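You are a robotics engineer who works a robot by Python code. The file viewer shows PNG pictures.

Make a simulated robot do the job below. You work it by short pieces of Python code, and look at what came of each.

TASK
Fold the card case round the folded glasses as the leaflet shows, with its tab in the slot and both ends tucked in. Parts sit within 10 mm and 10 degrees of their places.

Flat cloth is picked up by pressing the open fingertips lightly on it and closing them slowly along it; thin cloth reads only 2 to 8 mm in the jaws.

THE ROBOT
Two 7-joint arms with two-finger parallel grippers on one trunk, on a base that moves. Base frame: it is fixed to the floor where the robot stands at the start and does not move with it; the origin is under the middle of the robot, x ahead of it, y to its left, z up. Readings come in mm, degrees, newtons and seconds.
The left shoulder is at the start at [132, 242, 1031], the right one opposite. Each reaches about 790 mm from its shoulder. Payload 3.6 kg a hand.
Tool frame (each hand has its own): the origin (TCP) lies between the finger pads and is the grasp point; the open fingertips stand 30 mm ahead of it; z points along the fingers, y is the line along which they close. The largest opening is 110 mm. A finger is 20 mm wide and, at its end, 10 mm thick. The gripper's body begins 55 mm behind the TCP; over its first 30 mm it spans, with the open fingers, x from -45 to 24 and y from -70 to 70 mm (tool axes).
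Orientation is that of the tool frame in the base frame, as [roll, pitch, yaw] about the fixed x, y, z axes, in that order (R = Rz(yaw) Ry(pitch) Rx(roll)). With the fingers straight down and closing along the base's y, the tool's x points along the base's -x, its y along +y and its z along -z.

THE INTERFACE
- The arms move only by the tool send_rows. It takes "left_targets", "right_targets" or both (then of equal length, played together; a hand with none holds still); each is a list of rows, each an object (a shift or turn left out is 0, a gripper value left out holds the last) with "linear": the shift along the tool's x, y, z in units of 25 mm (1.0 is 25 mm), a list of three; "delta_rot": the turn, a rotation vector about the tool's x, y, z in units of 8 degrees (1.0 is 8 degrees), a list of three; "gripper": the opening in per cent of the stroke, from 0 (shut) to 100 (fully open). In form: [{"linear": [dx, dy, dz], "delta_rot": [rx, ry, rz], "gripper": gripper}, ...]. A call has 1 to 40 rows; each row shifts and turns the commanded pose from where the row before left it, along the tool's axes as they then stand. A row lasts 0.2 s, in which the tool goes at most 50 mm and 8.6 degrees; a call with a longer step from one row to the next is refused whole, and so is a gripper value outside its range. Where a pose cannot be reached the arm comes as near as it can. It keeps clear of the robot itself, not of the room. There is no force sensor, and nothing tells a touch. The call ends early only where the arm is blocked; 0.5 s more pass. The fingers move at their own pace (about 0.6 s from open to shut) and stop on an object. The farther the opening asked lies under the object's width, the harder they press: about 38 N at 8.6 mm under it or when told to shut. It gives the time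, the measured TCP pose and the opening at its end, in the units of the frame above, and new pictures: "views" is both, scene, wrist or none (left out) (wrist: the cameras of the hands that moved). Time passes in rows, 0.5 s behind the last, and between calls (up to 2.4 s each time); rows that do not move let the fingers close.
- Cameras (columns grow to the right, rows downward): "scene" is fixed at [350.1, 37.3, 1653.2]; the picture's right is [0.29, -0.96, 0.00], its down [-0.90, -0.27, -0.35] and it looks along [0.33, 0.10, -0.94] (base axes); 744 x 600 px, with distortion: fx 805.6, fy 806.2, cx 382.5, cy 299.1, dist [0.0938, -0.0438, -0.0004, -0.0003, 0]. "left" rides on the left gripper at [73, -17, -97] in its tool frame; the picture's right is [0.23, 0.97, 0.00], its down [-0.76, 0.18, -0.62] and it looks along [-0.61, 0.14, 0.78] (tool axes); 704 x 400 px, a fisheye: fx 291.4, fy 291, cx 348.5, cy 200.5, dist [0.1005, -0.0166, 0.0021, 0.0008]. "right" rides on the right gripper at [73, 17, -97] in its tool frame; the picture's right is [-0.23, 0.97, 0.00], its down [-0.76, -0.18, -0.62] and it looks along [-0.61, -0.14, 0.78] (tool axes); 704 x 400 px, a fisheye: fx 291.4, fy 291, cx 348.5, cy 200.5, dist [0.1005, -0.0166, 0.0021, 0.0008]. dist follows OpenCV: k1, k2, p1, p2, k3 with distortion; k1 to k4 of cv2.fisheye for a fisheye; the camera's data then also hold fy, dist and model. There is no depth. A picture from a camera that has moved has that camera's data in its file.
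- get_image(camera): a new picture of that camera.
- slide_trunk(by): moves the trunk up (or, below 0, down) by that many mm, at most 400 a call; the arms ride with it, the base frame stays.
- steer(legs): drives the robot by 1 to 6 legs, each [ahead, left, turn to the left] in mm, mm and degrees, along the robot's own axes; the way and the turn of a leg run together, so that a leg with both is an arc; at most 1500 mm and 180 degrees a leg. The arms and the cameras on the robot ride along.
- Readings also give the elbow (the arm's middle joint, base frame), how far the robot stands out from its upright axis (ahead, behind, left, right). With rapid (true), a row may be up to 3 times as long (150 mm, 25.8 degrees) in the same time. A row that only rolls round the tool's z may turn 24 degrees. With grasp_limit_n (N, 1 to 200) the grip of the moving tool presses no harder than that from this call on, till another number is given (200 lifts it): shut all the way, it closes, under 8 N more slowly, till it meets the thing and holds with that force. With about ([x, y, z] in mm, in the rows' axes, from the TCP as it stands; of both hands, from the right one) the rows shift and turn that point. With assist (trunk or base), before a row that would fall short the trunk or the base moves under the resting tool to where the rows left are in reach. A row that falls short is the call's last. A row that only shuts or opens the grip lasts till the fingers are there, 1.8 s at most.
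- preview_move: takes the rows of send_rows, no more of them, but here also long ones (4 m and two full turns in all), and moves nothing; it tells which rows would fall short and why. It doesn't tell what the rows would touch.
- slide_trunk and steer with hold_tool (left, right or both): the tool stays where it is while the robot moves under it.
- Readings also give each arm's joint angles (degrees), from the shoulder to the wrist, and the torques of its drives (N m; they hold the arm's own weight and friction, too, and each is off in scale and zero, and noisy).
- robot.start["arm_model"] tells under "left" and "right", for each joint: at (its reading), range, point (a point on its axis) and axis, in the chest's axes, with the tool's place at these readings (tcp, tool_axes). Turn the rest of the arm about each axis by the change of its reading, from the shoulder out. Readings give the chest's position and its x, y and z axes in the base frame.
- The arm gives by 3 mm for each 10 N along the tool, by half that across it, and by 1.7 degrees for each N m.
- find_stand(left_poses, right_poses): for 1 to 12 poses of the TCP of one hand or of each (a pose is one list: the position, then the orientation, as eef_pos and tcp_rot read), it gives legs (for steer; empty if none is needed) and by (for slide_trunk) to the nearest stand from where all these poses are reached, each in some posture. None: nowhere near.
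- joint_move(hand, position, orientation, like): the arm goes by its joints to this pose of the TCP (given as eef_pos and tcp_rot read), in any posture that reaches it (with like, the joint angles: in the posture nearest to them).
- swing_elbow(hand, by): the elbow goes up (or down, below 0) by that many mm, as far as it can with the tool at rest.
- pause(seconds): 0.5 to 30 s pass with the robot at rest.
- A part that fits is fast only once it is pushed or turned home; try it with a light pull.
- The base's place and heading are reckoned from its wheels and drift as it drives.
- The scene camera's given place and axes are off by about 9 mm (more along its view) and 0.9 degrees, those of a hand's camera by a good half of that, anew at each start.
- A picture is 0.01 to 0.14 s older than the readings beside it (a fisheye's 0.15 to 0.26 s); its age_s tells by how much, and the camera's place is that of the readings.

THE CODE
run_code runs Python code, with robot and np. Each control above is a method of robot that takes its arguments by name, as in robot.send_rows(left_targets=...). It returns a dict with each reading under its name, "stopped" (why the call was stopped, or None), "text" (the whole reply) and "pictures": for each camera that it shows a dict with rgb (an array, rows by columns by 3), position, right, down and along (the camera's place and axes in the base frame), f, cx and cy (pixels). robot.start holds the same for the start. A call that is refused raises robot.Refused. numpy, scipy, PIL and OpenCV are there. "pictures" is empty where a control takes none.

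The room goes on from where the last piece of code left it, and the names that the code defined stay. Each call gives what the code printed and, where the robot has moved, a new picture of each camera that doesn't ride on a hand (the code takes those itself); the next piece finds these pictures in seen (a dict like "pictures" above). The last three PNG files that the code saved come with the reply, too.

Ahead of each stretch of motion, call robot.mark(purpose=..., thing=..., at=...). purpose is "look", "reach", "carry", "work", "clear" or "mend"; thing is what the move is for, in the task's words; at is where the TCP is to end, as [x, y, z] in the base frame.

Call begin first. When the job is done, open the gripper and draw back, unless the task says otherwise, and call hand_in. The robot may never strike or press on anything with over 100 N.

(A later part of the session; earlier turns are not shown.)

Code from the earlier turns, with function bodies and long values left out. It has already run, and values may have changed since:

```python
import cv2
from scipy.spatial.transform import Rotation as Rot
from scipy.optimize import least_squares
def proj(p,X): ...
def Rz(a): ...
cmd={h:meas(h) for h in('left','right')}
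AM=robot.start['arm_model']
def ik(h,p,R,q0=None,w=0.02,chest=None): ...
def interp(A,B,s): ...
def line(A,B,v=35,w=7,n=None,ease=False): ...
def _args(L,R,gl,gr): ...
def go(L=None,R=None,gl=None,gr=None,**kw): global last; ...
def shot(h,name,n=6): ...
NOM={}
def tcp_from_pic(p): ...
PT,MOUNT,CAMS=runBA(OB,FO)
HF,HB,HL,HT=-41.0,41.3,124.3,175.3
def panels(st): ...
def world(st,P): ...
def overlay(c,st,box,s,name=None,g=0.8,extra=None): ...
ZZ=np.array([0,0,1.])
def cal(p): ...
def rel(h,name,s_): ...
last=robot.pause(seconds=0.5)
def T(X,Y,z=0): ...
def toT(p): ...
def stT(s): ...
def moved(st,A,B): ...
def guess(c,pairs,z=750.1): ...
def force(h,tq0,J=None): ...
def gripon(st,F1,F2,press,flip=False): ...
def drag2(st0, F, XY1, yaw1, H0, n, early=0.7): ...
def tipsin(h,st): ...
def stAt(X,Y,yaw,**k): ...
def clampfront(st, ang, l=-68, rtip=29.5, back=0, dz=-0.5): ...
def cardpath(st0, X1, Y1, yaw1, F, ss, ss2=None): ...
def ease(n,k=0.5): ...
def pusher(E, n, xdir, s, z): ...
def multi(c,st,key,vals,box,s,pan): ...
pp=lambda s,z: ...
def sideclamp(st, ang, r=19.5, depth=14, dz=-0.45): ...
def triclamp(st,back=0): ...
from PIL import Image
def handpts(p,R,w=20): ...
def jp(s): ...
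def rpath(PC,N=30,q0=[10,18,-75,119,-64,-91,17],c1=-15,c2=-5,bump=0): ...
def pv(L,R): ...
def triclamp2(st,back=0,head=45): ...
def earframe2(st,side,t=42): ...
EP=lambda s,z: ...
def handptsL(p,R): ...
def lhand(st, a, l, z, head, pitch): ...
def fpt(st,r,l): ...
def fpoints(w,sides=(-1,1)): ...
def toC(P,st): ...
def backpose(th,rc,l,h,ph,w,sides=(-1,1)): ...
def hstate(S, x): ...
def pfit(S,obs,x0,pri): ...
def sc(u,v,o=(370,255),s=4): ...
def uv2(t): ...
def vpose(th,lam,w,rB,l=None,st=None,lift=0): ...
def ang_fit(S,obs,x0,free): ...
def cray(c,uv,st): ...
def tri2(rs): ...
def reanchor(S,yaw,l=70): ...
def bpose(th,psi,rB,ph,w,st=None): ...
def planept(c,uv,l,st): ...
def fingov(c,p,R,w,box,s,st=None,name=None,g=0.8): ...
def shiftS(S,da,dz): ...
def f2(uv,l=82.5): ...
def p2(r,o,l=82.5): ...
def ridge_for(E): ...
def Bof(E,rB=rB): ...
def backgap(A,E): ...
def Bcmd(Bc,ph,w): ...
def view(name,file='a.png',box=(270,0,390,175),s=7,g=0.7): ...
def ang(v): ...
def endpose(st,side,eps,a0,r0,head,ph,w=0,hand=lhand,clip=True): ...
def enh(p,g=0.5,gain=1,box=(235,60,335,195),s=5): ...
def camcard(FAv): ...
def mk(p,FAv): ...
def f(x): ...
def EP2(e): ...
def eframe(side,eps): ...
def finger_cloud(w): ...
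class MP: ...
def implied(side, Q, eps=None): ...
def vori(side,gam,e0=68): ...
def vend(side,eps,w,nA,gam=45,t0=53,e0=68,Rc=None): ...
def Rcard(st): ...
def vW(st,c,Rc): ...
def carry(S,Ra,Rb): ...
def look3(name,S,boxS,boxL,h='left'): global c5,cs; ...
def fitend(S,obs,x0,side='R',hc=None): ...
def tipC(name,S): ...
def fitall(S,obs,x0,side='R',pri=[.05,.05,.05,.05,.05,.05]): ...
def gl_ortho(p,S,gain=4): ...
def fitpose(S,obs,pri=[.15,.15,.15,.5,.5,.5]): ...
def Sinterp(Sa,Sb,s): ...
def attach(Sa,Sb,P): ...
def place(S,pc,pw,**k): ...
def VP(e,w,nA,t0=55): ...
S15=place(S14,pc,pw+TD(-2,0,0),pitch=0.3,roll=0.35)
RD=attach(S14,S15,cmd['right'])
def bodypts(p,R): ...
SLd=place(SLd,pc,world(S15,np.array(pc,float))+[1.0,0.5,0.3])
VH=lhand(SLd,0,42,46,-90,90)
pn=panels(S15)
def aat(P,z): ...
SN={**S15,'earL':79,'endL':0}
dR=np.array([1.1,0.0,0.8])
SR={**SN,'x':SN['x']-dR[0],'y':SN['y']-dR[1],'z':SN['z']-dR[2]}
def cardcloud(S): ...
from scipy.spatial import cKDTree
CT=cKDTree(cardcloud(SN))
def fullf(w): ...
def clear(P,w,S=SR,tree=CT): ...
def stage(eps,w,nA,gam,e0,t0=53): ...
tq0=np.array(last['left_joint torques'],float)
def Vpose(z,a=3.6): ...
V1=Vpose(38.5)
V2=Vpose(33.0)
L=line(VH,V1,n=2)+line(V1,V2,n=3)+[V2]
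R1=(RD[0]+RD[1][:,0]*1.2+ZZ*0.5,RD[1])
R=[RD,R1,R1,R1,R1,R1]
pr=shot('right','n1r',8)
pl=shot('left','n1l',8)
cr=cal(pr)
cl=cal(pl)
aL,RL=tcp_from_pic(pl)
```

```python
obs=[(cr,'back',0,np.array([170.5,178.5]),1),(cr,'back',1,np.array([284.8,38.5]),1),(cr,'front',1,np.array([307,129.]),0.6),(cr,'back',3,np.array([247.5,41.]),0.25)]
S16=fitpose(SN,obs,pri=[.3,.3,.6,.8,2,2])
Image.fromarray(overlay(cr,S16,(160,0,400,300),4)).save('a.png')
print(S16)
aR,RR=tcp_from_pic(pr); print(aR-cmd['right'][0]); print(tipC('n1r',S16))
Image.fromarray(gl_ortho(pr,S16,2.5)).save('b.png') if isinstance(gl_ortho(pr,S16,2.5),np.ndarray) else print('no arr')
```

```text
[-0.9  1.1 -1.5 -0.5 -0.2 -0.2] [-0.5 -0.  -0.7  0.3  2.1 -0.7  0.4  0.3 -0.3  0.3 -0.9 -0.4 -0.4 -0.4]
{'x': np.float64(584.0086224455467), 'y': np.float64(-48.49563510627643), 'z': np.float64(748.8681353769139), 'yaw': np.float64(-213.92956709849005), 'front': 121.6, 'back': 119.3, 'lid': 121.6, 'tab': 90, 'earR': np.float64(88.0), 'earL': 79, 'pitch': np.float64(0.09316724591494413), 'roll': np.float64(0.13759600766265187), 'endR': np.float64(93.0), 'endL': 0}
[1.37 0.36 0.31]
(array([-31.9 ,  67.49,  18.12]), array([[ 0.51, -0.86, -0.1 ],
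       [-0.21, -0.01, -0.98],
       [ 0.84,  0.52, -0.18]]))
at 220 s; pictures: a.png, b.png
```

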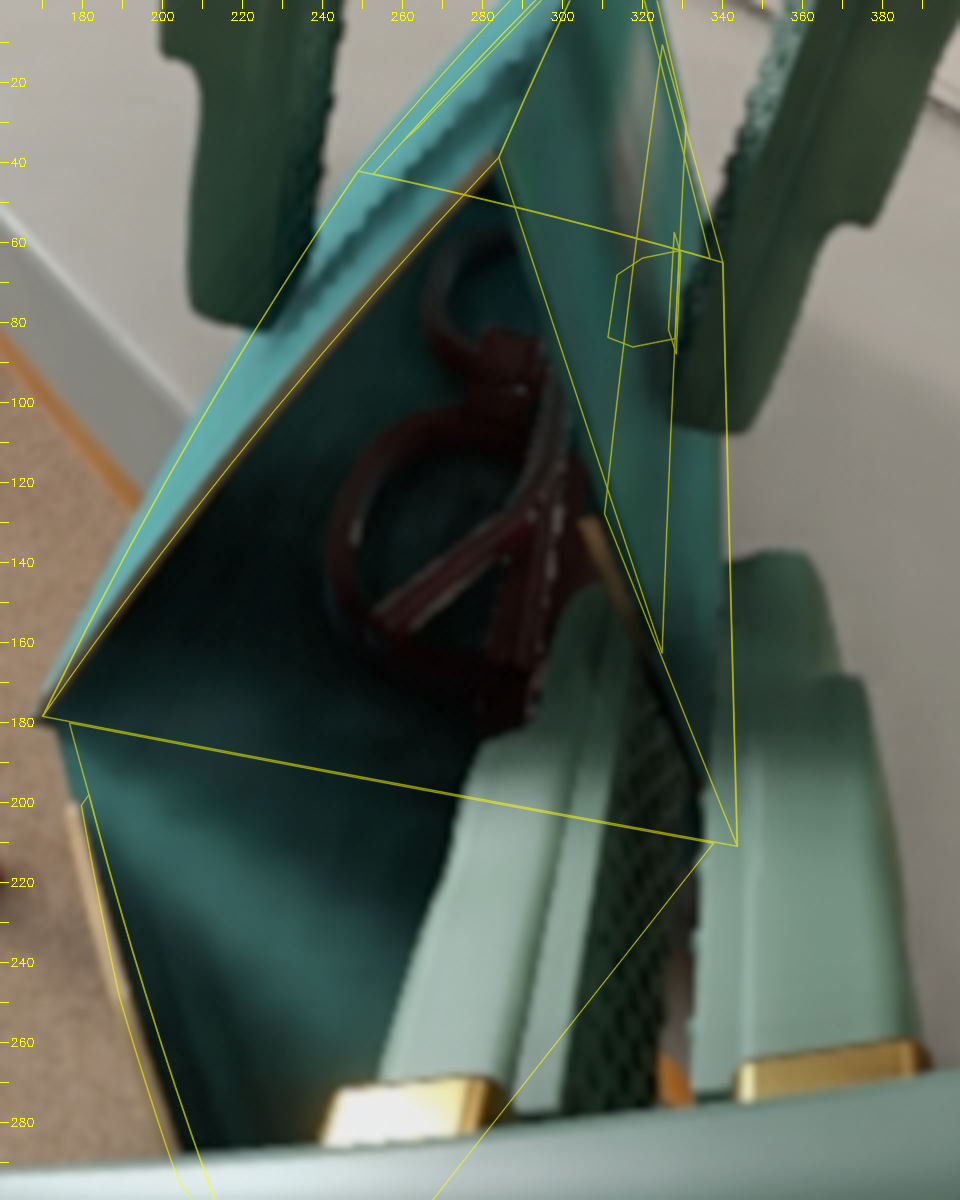

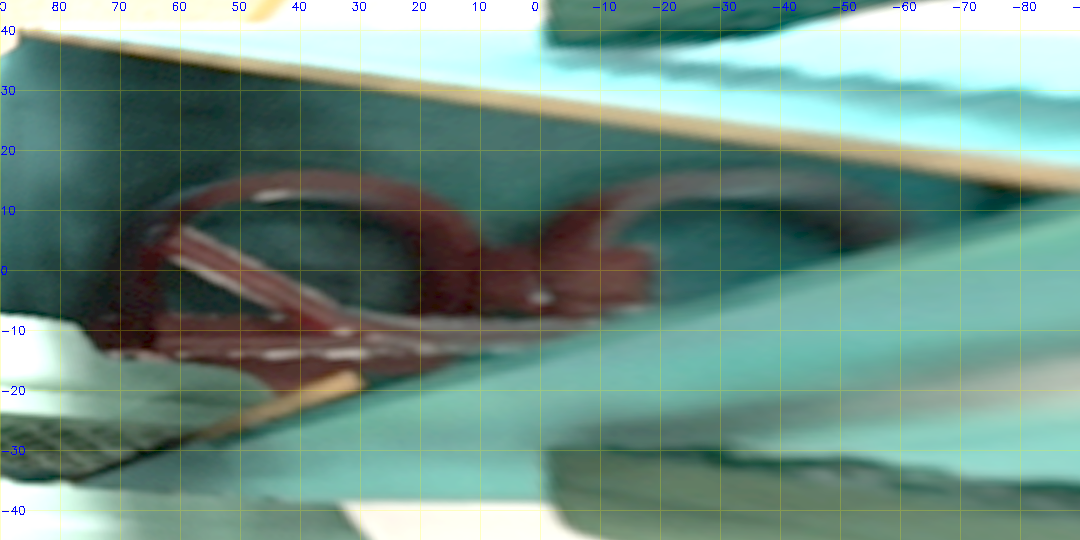

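```python
S16['z']=749.6
dR=np.array([1.4,0.3,0.3])
SR={**S16,'x':S16['x']-dR[0],'y':S16['y']-dR[1],'z':S16['z']-dR[2]}
CT=cKDTree(cardcloud(S16))
def toCard(P,S=None):
    S=S or SR; Rr=Rcard(S); return Rr.T@(P[0]+30*P[1][:,2]-[S['x'],S['y'],S['z']]),Rr.T@P[1]
from scipy.interpolate import CubicSpline, PchipInterpolator
cA,RA=toCard(cmd['right']); print(cA)
cB,RB,im=vend(1,0,14,3,gam=60,e0=55); print(cB,im,RB.round(2))
cB0=cB-RB[:,2]*9+np.array([0,0,-3.])
def mkpath(way,fr,n):
    way=np.array(way,float); d=np.r_[0,np.cumsum(np.linalg.norm(np.diff(way,axis=0),axis=1))]
    sp=CubicSpline(d,way,bc_type='natural'); fs=PchipInterpolator(d,fr)
    # even out the rows between way and turn
    dd=np.linspace(0,d[-1],300); ang=np.degrees(np.linalg.norm(Rot.from_matrix(RA.T@RB).as_rotvec()))
    cost=np.r_[0,np.cumsum(np.maximum(np.diff(dd)/14,np.diff(fs(dd))*ang/7.5))]
    n=n or int(np.ceil(cost[-1])); ds=np.interp(np.arange(1,n+1)/n*cost[-1],cost,dd)
    return [vW(SR,sp(s),interp((cA,RA),(cA,RB),float(fs(s)))[1]) for s in ds]
way=[cA,cA+[0.5,22,2],[-33,122,12],[-22,150,-6],[0,156,-14],cB0]
PP=mkpath(way,[0,0,0.12,0.5,0.85,1],None)
for i,P in enumerate(PP): print(i,toCard(P)[0].round(),clear(P,7 if i<3 else 14,SR,CT),toT(P[0]-190*P[1][:,2]).round(), 'tableclr',min([np.hypot(max(-b[0],0),max(b[2],-30-b[2],0)) for b in bodypts(*P)]).round())
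print(pv(None,PP))
```

```text
[-31.9   67.53  17.3 ]
[  8.87 135.38  -3.12] [72.5 48.1] [[-0.5  -0.75 -0.43]
 [ 0.5   0.16 -0.85]
 [ 0.71 -0.64  0.29]]
0 [-31.  81.  19.] [np.float64(1.8), np.float64(18.9)] [-167. -234.   59.] tableclr 24.0
1 [-32.  94.  19.] [np.float64(4.5), np.float64(31.7)] [-177. -243.   59.] tableclr 27.0
2 [-32. 107.  17.] [np.float64(4.1), np.float64(43.4)] [-187. -253.   51.] tableclr 30.0
3 [-33. 120.  13.] [np.float64(4.2), np.float64(54.4)] [-197. -262.   38.] tableclr 34.0
4 [-32. 131.   8.] [np.float64(6.0), np.float64(63.6)] [-208. -268.   21.] tableclr 40.0
5 [-31. 138.   3.] [np.float64(6.6), np.float64(69.8)] [-217. -269.    4.] tableclr 47.0
6 [-28. 143.  -1.] [np.float64(6.5), np.float64(75.1)] [-226. -266.  -11.] tableclr 54.0
7 [-24. 148.  -4.] [np.float64(5.7), np.float64(80.2)] [-235. -261.  -26.] tableclr 61.0
8 [-19. 152.  -8.] [np.float64(4.2), np.float64(85.2)] [-244. -253.  -40.] tableclr 68.0
9 [-14. 155. -11.] [np.float64(5.0), np.float64(89.2)] [-253. -242.  -52.] tableclr 74.0
10 [ -8. 157. -13.] [np.float64(7.4), np.float64(92.4)] [-261. -230.  -62.] tableclr 80.0
11 [ -2. 157. -14.] [np.float64(9.7), np.float64(94.7)] [-268. -215.  -70.] tableclr 85.0
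12 [  5. 153. -13.] [np.float64(10.0), np.float64(93.9)] [-272. -196.  -74.] tableclr 88.0
13 [ 13. 143.  -9.] [np.float64(7.0), np.float64(88.1)] [-273. -172.  -74.] tableclr 87.0
every row is in reach
at 220 s; pictures: scene
```

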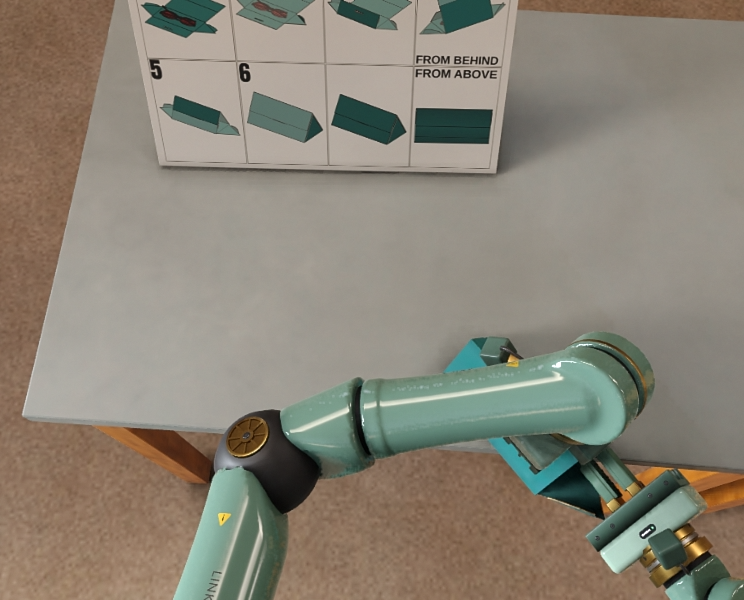

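```python
way=[cA,cA+[0.3,22,2.5],[-36,122,15],[-24,154,-7],[0,159,-16],cB0]
PP=mkpath(way,[0,0,0.12,0.5,0.85,1],None)
for i,P in enumerate(PP): print(i,toCard(P)[0].round(),clear(P,7 if i<3 else 14,SR,CT),toT(P[0]-190*P[1][:,2]).round())
SEQ=[(0,3,60,55,53),(9,3,58,57,53),(18,3.5,56,60,53),(27,4,53,63,53),(36,5,50,66,53),(43,6.5,48,68,53),(50,8,46,68,53),(56,10,45,68,53),(60,11.5,45,68,53)]
def seqW(S,seq,w=14):
    out=[]
    for eps,nA,gam,e0,t0 in seq:
        c,Rc,im=vend(1,eps,w,nA,gam=gam,e0=e0,t0=t0); out.append(vW(S,c,Rc)); print(eps,c.round(1),im,toT(out[-1][0]-190*out[-1][1][:,2]).round())
    return out
F1=seqW(SR,SEQ+[(67,12,45,68,55),(75,12,45,68,55),(76,4,45,68,52),(90,2.5,45,68,48)])
print(pv(None,PP+F1))
r=robot.preview_move(**_args(None,PP+F1,None,None)[0]); print(r['text'][:900])
```

```text
0 [-31.  81.  19.] [np.float64(1.7), np.float64(19.0)] [-167. -234.   59.]
1 [-32.  94.  20.] [np.float64(5.2), np.float64(31.9)] [-177. -244.   59.]
2 [-34. 108.  19.] [np.float64(6.5), np.float64(43.8)] [-186. -255.   53.]
3 [-36. 121.  16.] [np.float64(7.8), np.float64(54.9)] [-196. -265.   40.]
4 [-36. 132.  10.] [np.float64(10.4), np.float64(64.7)] [-207. -271.   23.]
5 [-34. 141.   5.] [np.float64(11.2), np.float64(72.0)] [-217. -273.    5.]
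6 [-31. 147.  -1.] [np.float64(10.9), np.float64(78.2)] [-226. -271.  -12.]
7 [-26. 152.  -5.] [np.float64(9.6), np.float64(83.9)] [-236. -265.  -28.]
8 [-20. 156. -10.] [np.float64(8.3), np.float64(89.1)] [-246. -256.  -42.]
9 [-14. 159. -13.] [np.float64(9.3), np.float64(93.1)] [-255. -245.  -54.]
10 [ -8. 160. -15.] [np.float64(11.3), np.float64(96.1)] [-263. -232.  -64.]
11 [ -2. 160. -16.] [np.float64(13.1), np.float64(98.1)] [-270. -216.  -72.]
12 [  6. 154. -14.] [np.float64(11.8), np.float64(96.0)] [-274. -195.  -76.]
13 [ 13. 143.  -9.] [np.float64(7.0), np.float64(88.1)] [-273. -172.  -74.]
0 [  8.9 135.4  -3.1] [72.5 48.1] [-265. -170.  -68.]
9 [  8.8 135.4   6.1] [67.3 46.6] [-269. -166.  -47.]
18 [  8.2 133.6  15.1] [66.3 43.6] [-272. -161.  -23.]
27 [  7.6 130.2  23.7] [67.6 39. ] [-273. -152.    2.]
36 [  6.5 125.2  31.5] [72.8 33.1] [-271. -141.   27.]
43 [  5.1 119.8  37.1] [81.4 27.3] [-267. -132.   43.]
50 [  3.6 113.8  42. ] [88.9 20.9] [-262. -123.   53.]
56 [  1.8 108.3  45.1] [100.1  15.2] [-257. -117.   58.]
60 [  0.5 104.7  46.6] [107.2  11.6] [-253. -116.   60.]
67 [-0.9 99.3 51. ] [104.7   6.2] [-249. -113.   64.]
75 [-0.9 93.5 53.1] [102.5   0.9] [-244. -109.   66.]
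76 [ 7.5 93.2 54.7] [56.3  4.7] [-250. -103.   68.]
90 [10.8 82.6 53.9] [40.5  4.8] [-244.  -93.   67.]
every row is in reach
every row is in reach
at 220 s; pictures: scene
```

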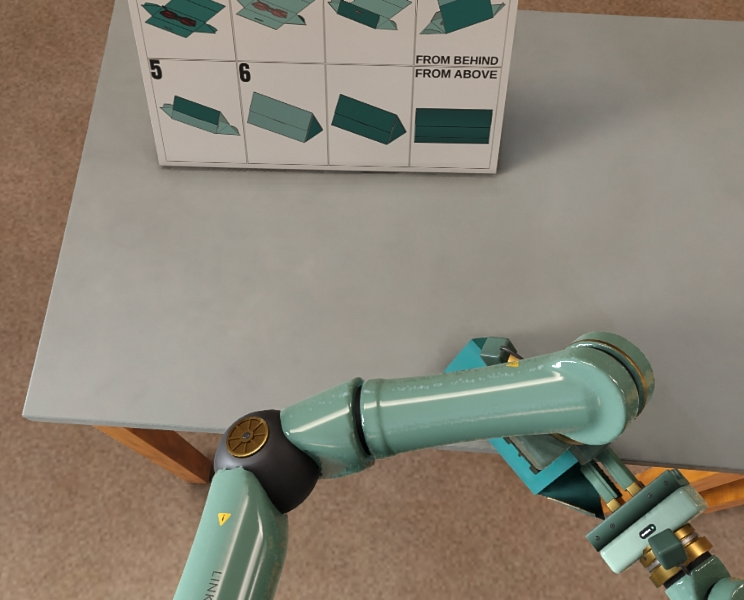

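```python
robot.mark(purpose='reach',thing='near end of the card case',at=PP[-1][0].round().tolist())
g=[7,7,7]+[14]*(len(PP)-3+1)
go(None,PP+[PP[-1]],None,g)
pr=shot('right','n2r',10); cr=cal(pr); aR,RR=tcp_from_pic(pr)
Image.fromarray(enh(pr,0.8,1,(0,0,704,400),2)).save('b.png')
Image.fromarray(np.hstack([enh(pr,0.7,1,(220,0,440,240),4),fingov(cr,aR,RR,pr['w'],(220,0,440,240),4,st=S16)])).save('a.png')
print(aR-cmd['right'][0],tipC('n2r',S16)[0],force('left',tq0).round(1))
```

```text
right at [ 470.2 -172.5  732.5] err [3.1 1.8 0.4] [ 0.3  0.1 -0.2] w 14.2 q [8.2, 40.0, -61.7, 115.8, 49.4, 69.1, 142.2] tq [1.89, 2.49, -0.51, 4.86, -0.45, 0.18, -0.18]
t 224.1 chest [170.8, -111.4, 1038.6]
[2.21 1.94 1.9 ] [ 12.95 141.26  -7.17] [-0.4  0.7 -2.6]
at 224 s; pictures: scene, b.png, a.png
```

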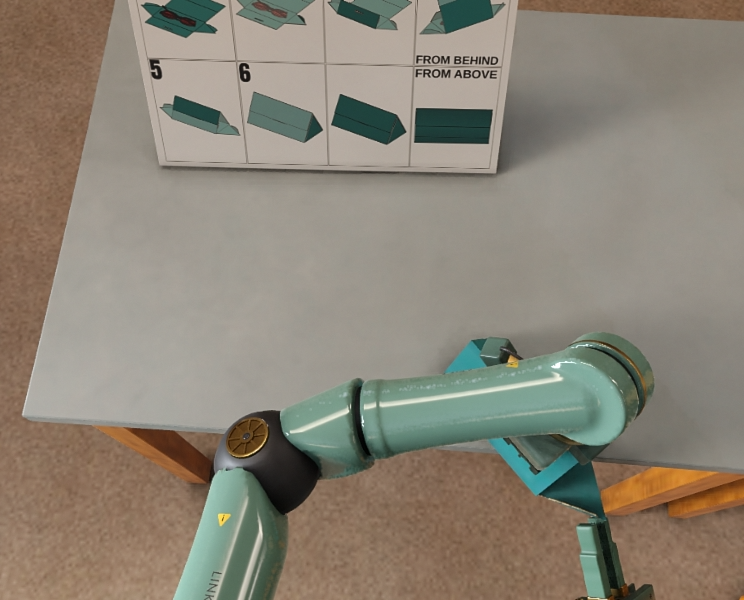

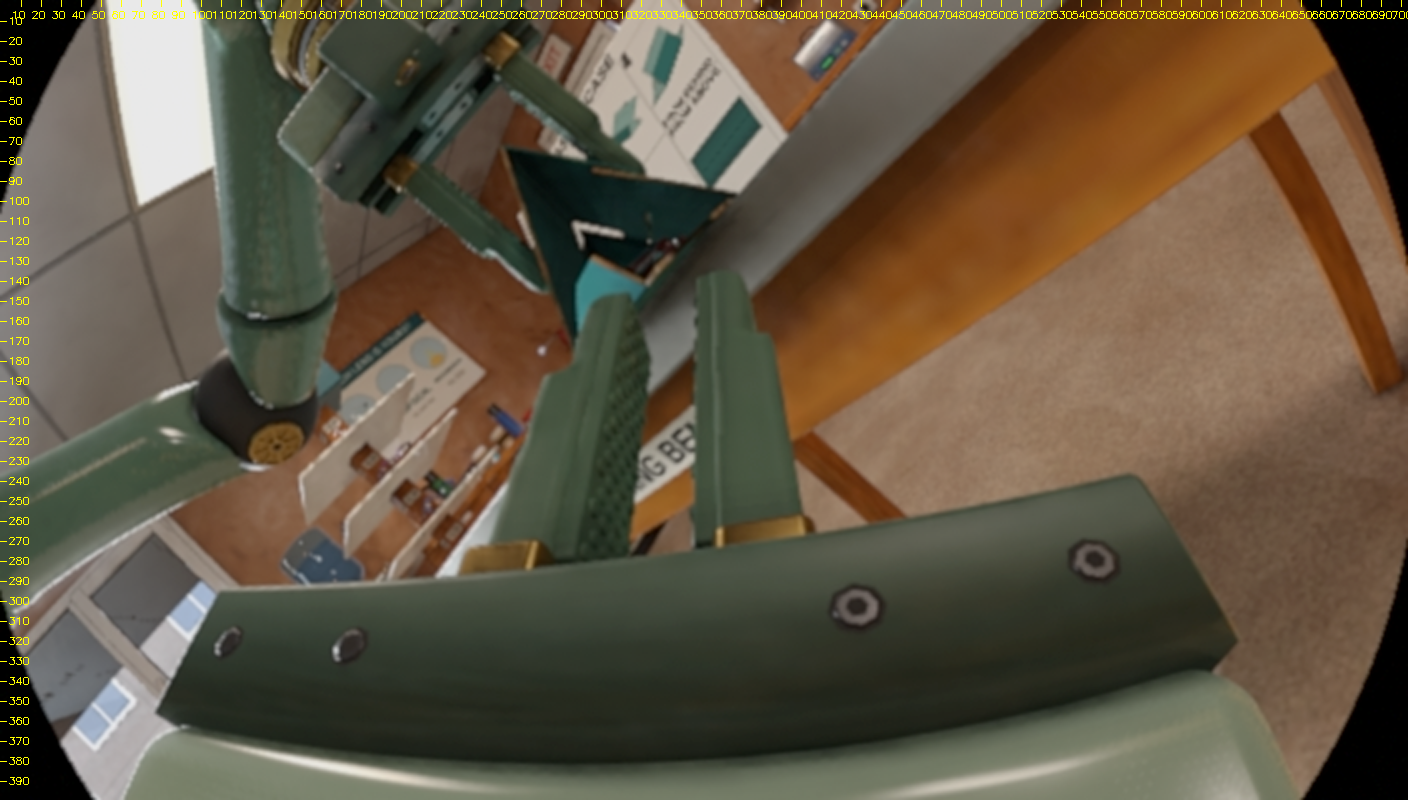

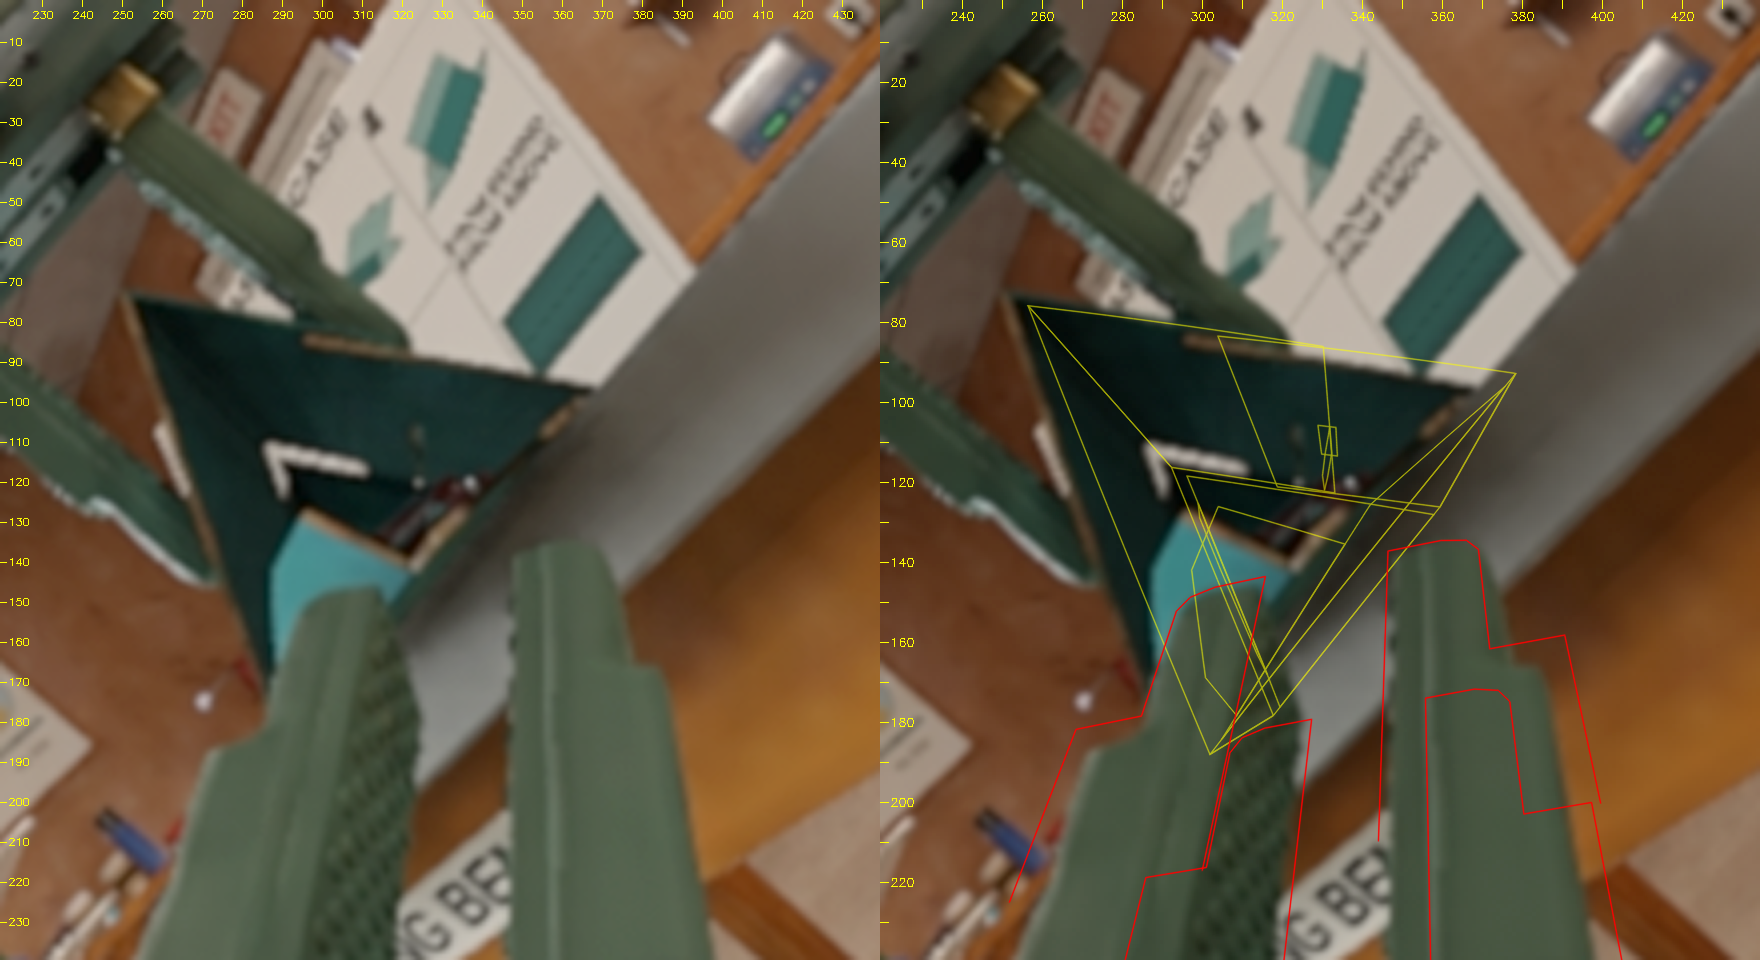

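```python
Image.fromarray(enh(pr,0.6,1.3,(240,60,380,190),10)).save('a.png')
ps=shot('scene','n2s',8); cs=cal(ps)
Image.fromarray(np.hstack([enh(ps,0.8,1,(500,430,640,570),6),overlay(cs,S16,(500,430,640,570),6)])).save('c.png')
```

```text
at 224 s; pictures: a.png, c.png
```

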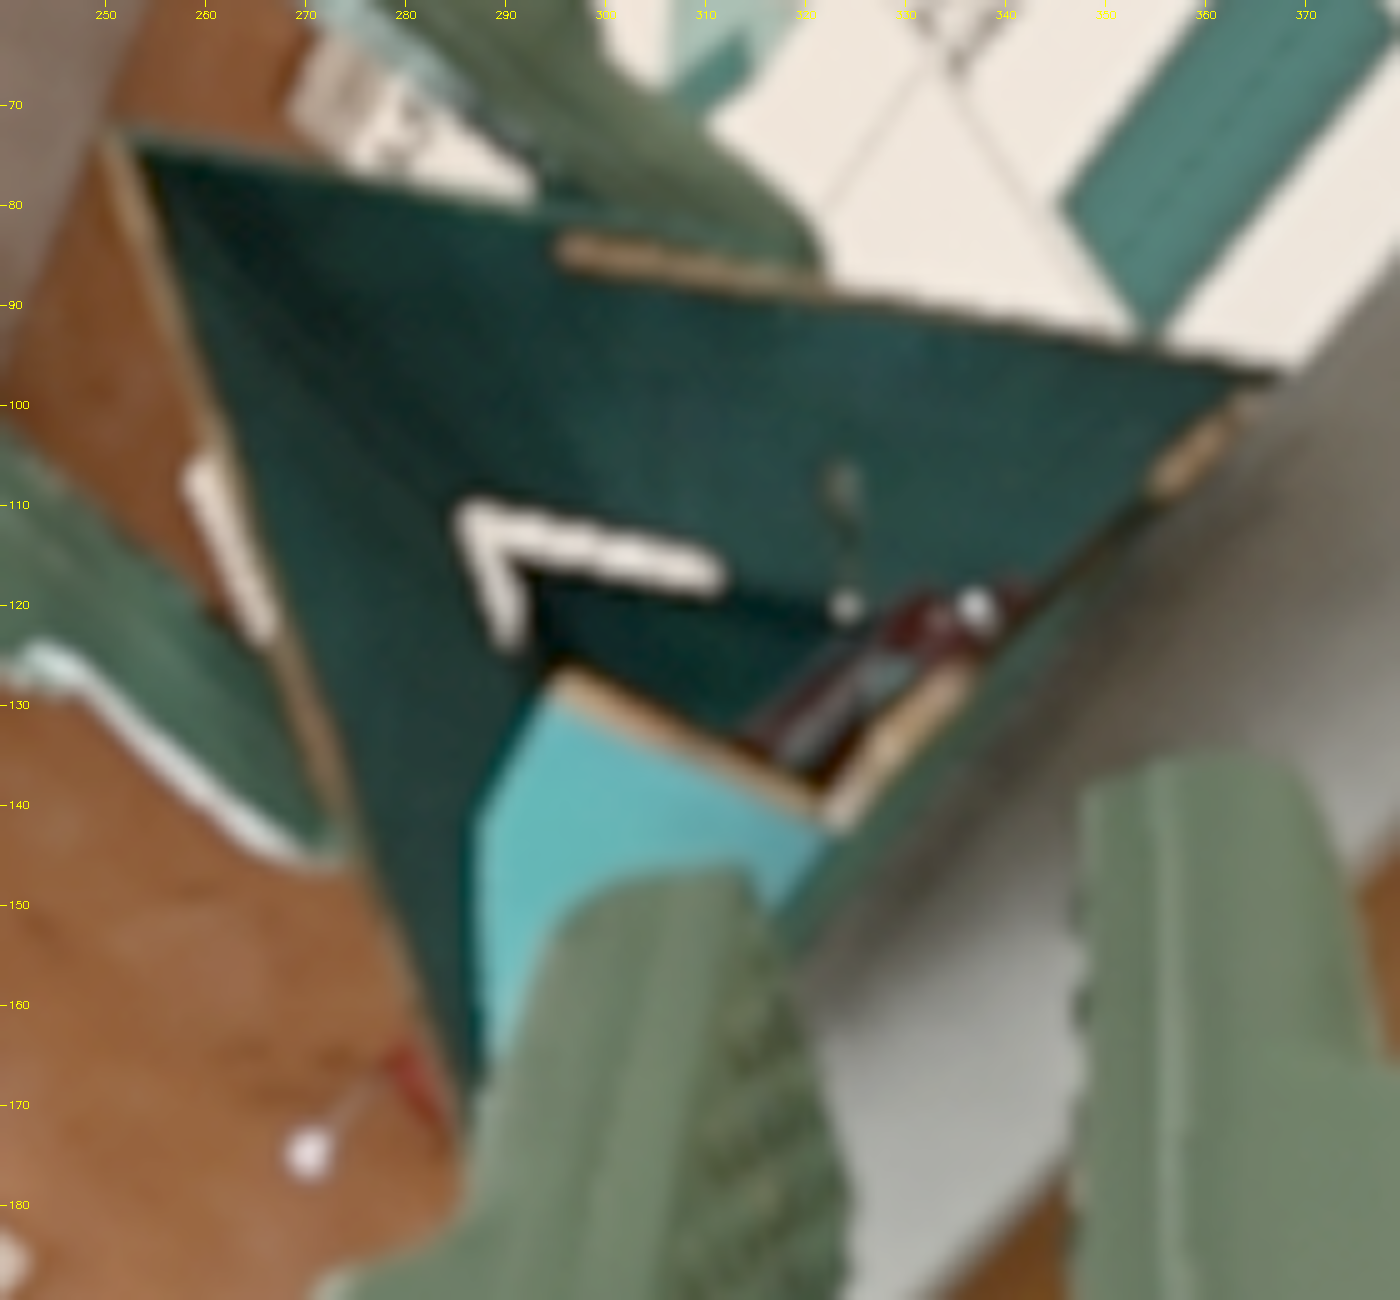

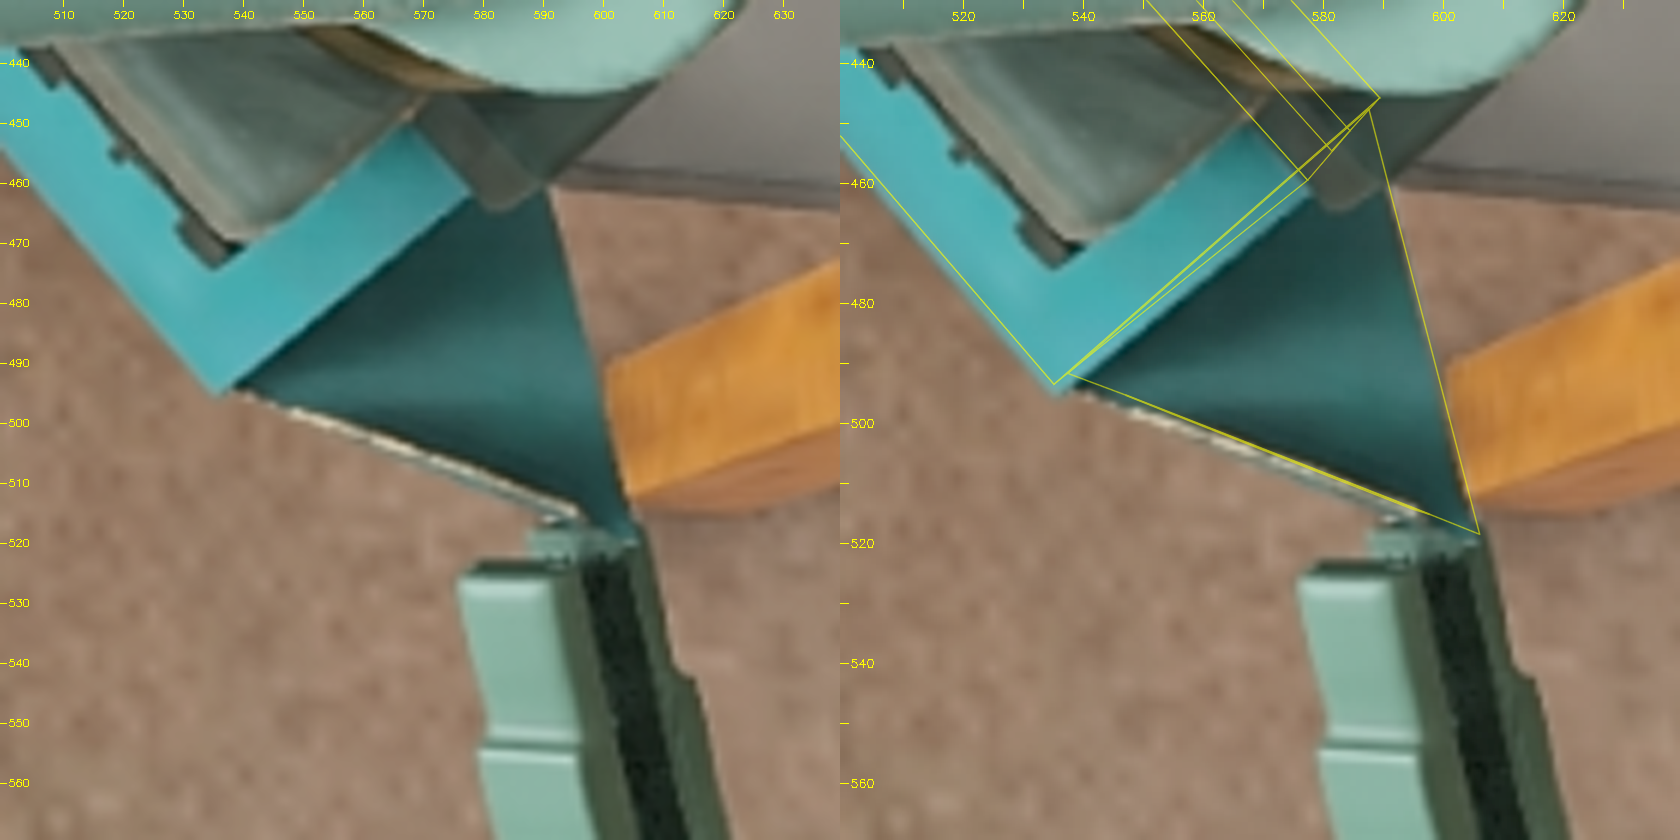

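```python
A_=np.array
obs=[(cr,'back',1,A_([251.3,73.3]),1),(cr,'back',2,A_([285,109.5]),.6),(cr,'front',1,A_([295.3,84.2]),.7),(cr,'front',0,A_([368,97.5]),1),
     (cr,'earL',0,A_([322.5,141.5]),1),(cr,'earL',1,A_([295,127.5]),.7),(cr,'earL',2,A_([287,142]),.4),(cr,'endL',1,A_([336,127]),.5)]
S17=fitend(S16,obs,[0,79],'L')
print(S17); print(tipC('n2r',S17)[0], cB0)
Image.fromarray(fingov(cr,aR,RR,pr['w'],(240,60,380,200),8,st=S17)).save('a.png')
```

```text
[-0.3  7.6  9.  -0.1 -2.9 -2.2 -0.4 83.   0.   0. ]
[-0.8  0.5 -0.1  1.   0.8 -0.3  0.5 -0.9  1.3 -1.2  0.   0.2  0.4 -0.1 -2.9  2.5 -0.1  1.1  1.4 -0.  -2.3 -1.1  0.   0. ]
{'x': np.float64(583.6618026829016), 'y': np.float64(-40.91933732842804), 'z': np.float64(758.6403290259692), 'yaw': np.float64(-213.9881048143525), 'front': 121.6, 'back': 119.3, 'lid': 121.6, 'tab': 90, 'earR': np.float64(88.0), 'earL': np.float64(82.956436268374), 'pitch': np.float64(-2.7886970864541194), 'roll': np.float64(-2.059452966866309), 'endR': np.float64(93.0), 'endL': np.float64(-0.4345709289554104)}
[  7.49 147.87 -10.96] [ 12.78 143.04  -8.76]
at 224 s; pictures: a.png
```

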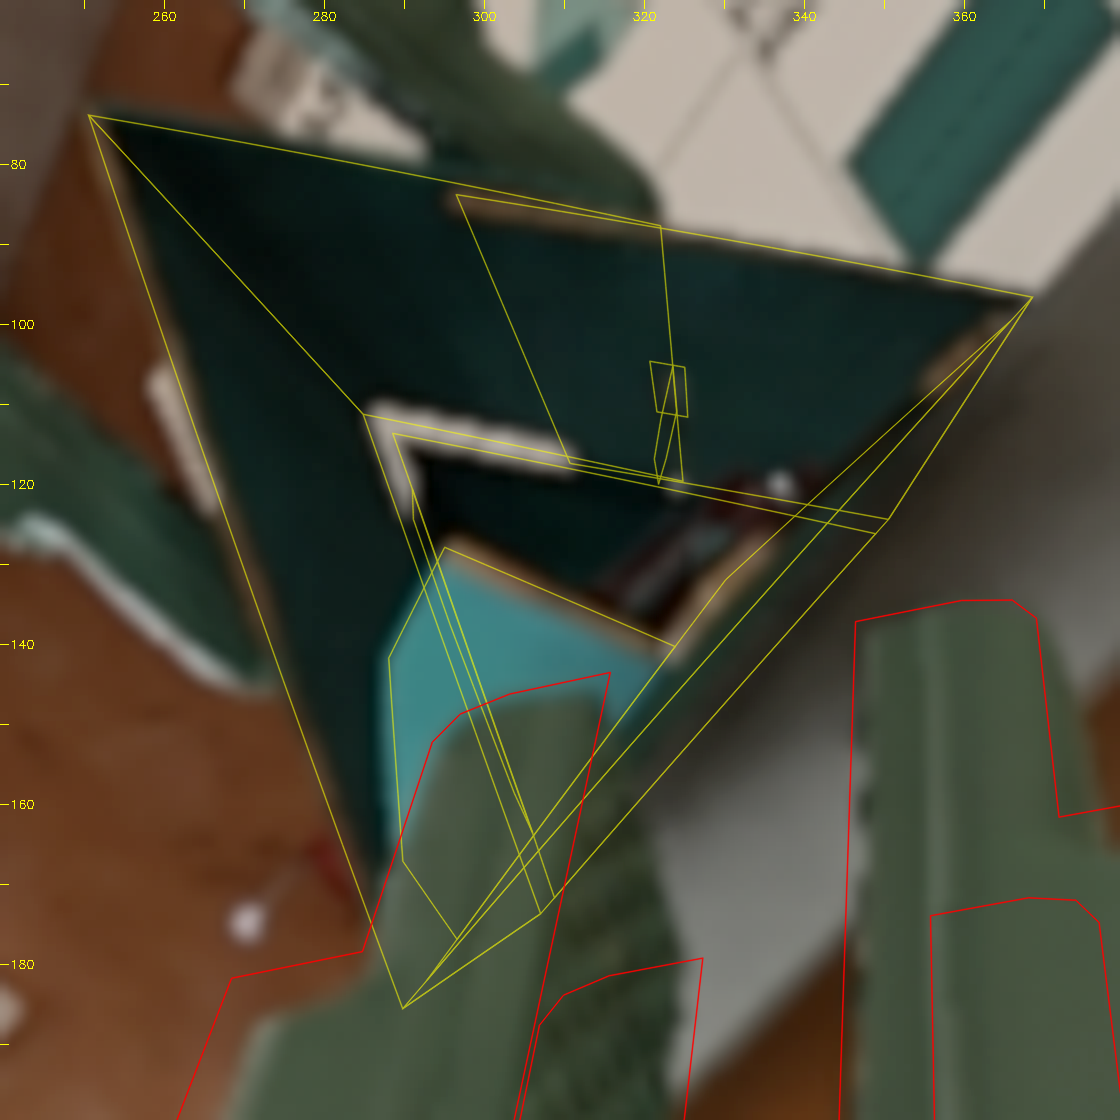

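```python
pl=shot('left','n2l',8); aL,RL=tcp_from_pic(pl); cl=cal(pl)
print('rot pic-cmd',np.degrees(Rot.from_matrix(RR@cmd['right'][1].T).as_rotvec()).round(2))
box=(180,0,560,260)
im=fingov(cr,aL,RL,pl['w'],box,4,st=S16)
Q=np.array([T(0,y,0) for y in np.linspace(-400,100,40)]); uv=(proj(cr,Q)+.5-box[:2])*4
cv2.polylines(im,[(uv*16).astype(np.int32)],False,(0,255,255),1,cv2.LINE_AA,4)
Image.fromarray(im).save('a.png')
Image.fromarray(fingov(cl,aL,RL,pl['w'],(240,0,500,280),4,st=S16)).save('b.png')
Image.fromarray(np.hstack([fingov(cs,aR,RR,pr['w'],(520,470,640,600),7,st=S16),fingov(cs,*cmd['right'],pr['w'],(520,470,640,600),7,st=S17)])).save('c.png')
print(MOUNT['right'],NOM['right'])
```

```text
rot pic-cmd [ 0.23  0.13 -0.06]
(array([ 65.18,  21.64, -87.84]), array([[-0.22, -0.77, -0.6 ],
       [ 0.98, -0.17, -0.14],
       [ 0.01, -0.62,  0.79]])) (array([ 73.,  17., -97.]), array([[-0.23, -0.76, -0.61],
       [ 0.97, -0.18, -0.14],
       [ 0.  , -0.62,  0.78]]))
at 224 s; pictures: a.png, b.png, c.png
```

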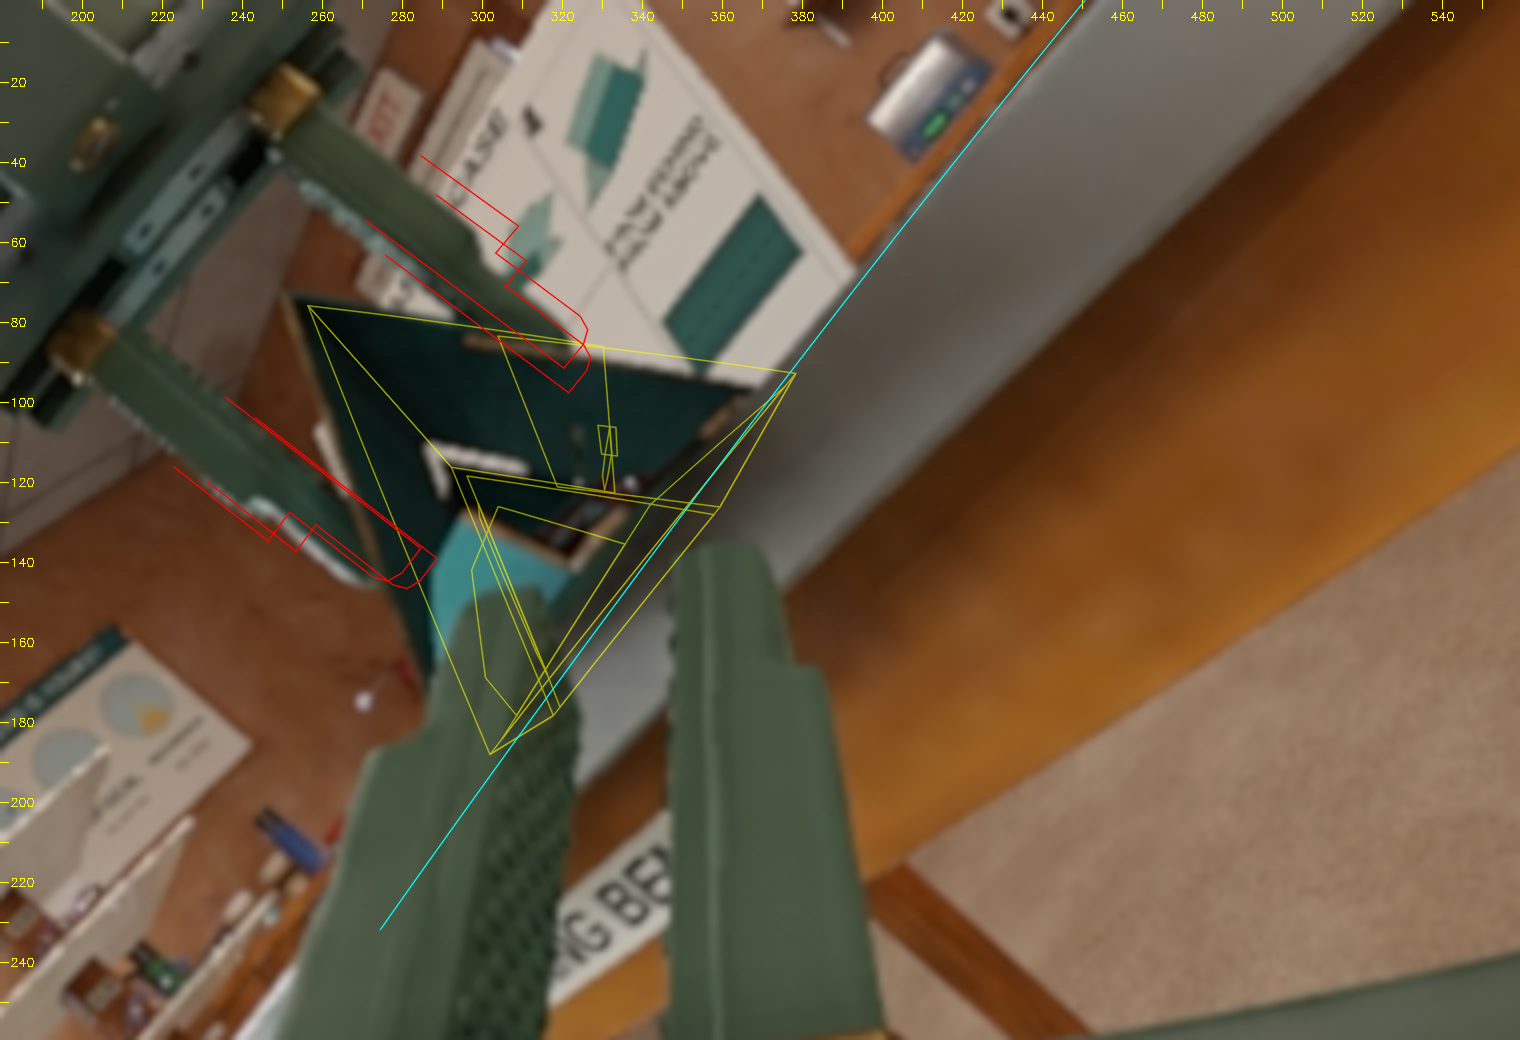

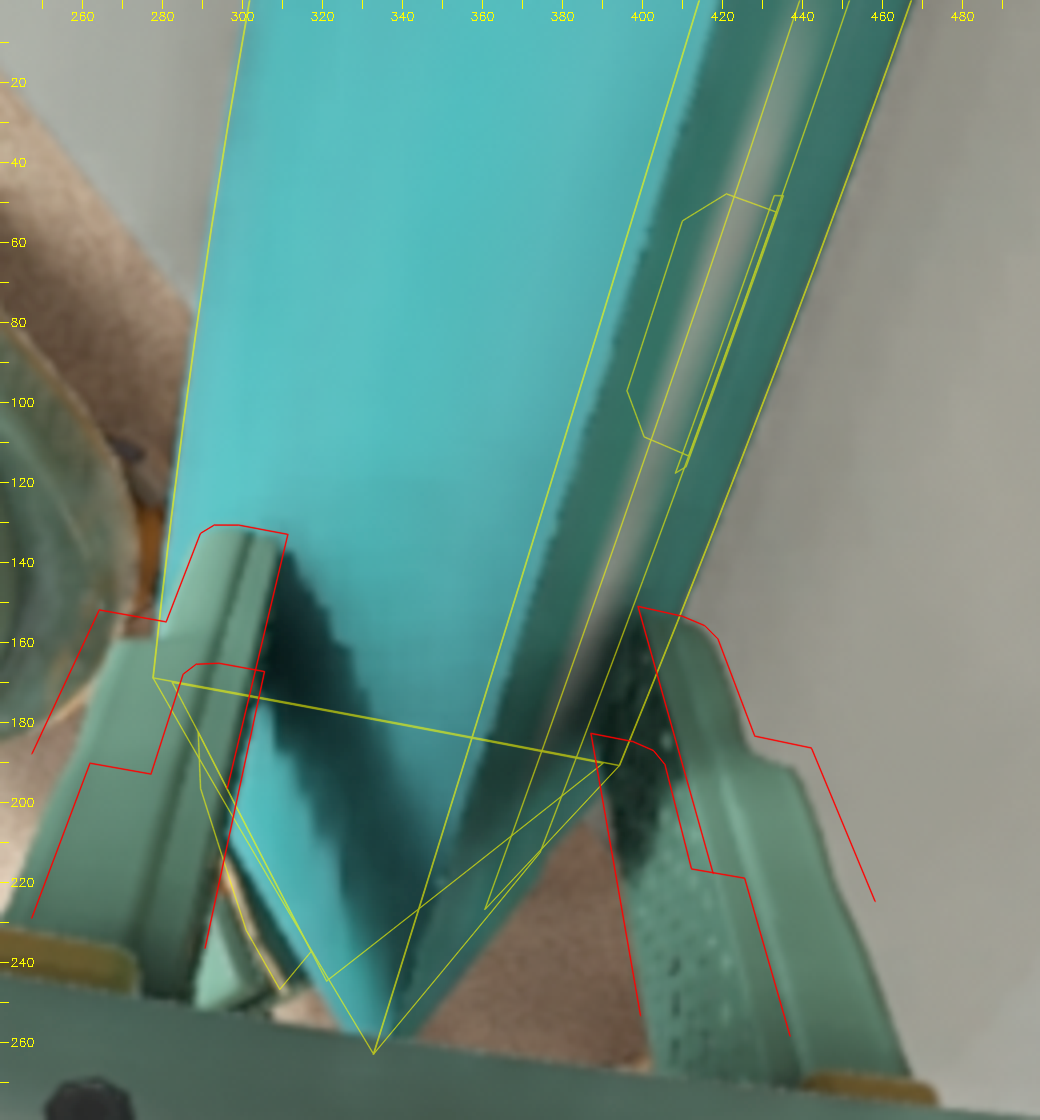

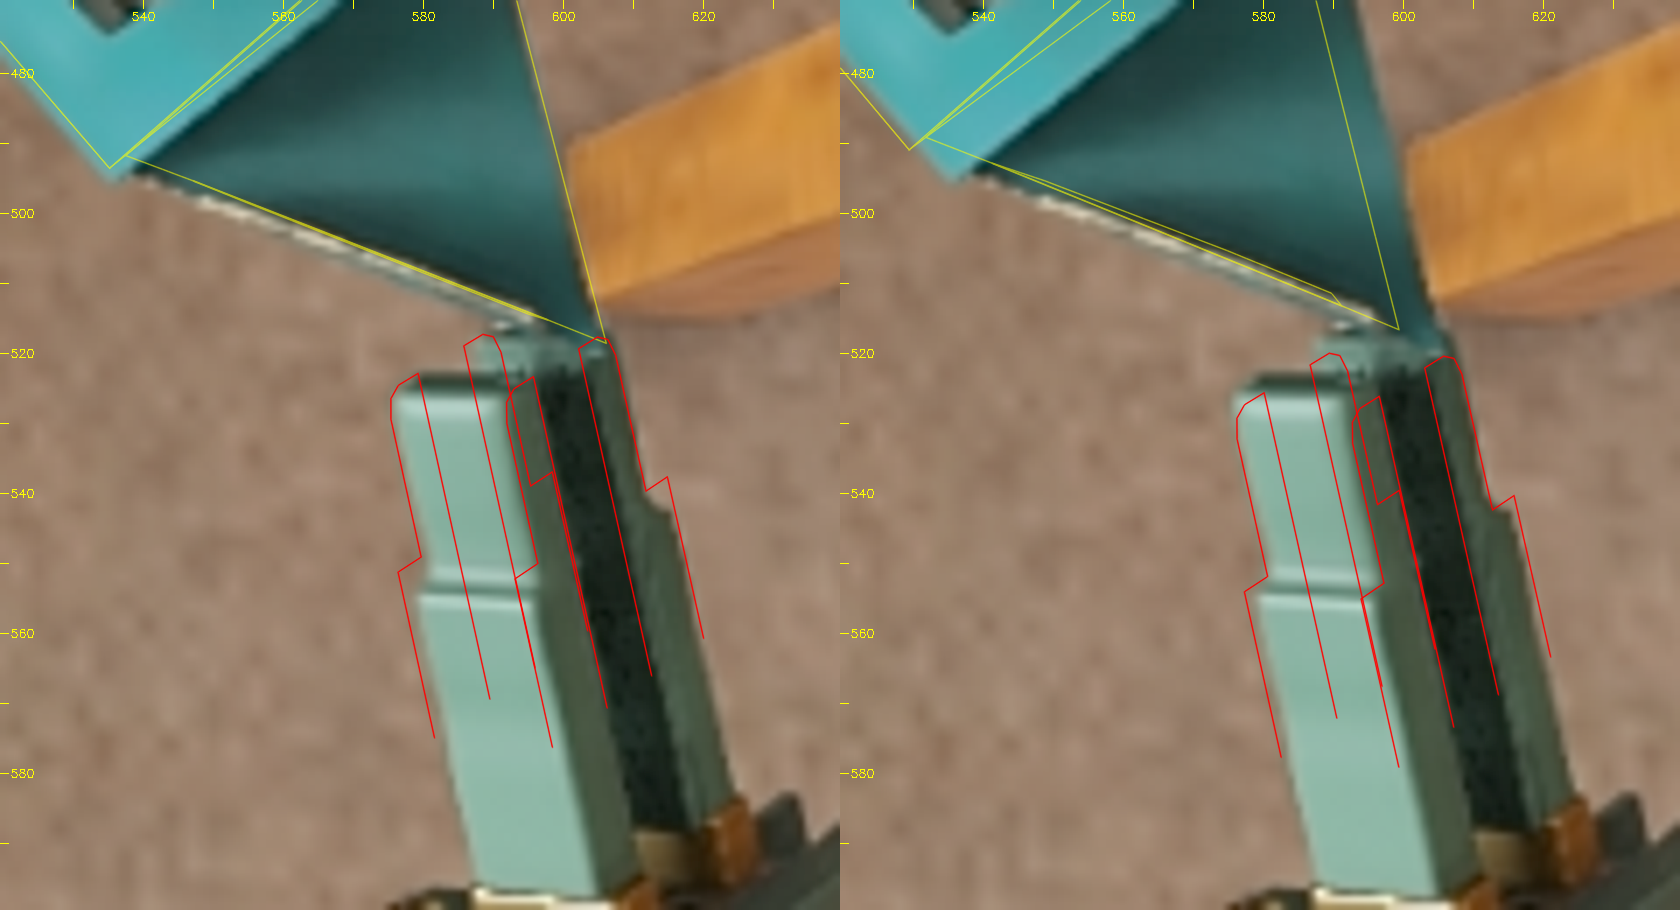

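```python
def fitend2(S,obs,x0,side='L',pri=(.3,.9,.3,1.5,3,3)):
    # shifts along the card's a, l, z
    def mk_(x):
        d=Rz(S['yaw'])@x[:3]; s=dict(S); s['x']+=d[0]; s['y']+=d[1]; s['z']+=d[2]; s['yaw']+=x[3]; s['pitch']+=x[4]; s['roll']+=x[5]; s['end'+side]=x[6]; s['ear'+side]=x[7]; return s
    def f(x):
        s=mk_(x); pn=panels(s)
        return np.r_[np.concatenate([(proj(c,world(s,pn[k][i:i+1]))[0]-u)*w for c,k,i,u,w in obs]),x[:6]*np.array(pri)]
    r=least_squares(f,np.r_[np.zeros(6),x0]); print(r.x.round(1)); print(r.fun.round(1)); return mk_(r.x)
S17=fitend2(S16,obs,[0,79])
print(tipC('n2r',S17)[0], cB0)
Image.fromarray(fingov(cr,aR,RR,pr['w'],(240,60,380,200),8,st=S17)).save('a.png')
SR2=rel('right','n2r',S17); print(toC([SR2['x'],SR2['y'],SR2['z']],SR))
```

```text
[ 3.5 -1.   5.2 -0.6 -0.9 -0.5 -1.2 85.1]
[-2.5  2.7  1.7  2.9  0.2 -0.1  1.8 -3.3  1.7 -1.4 -0.1  0.1  0.6  0.1 -2.9  2.1  1.1 -0.9  1.5 -0.9 -2.8 -1.4]
[  7.8  142.44 -11.28] [ 12.78 143.04  -8.76]
[3.28 0.81 3.56]
at 224 s; pictures: a.png
```

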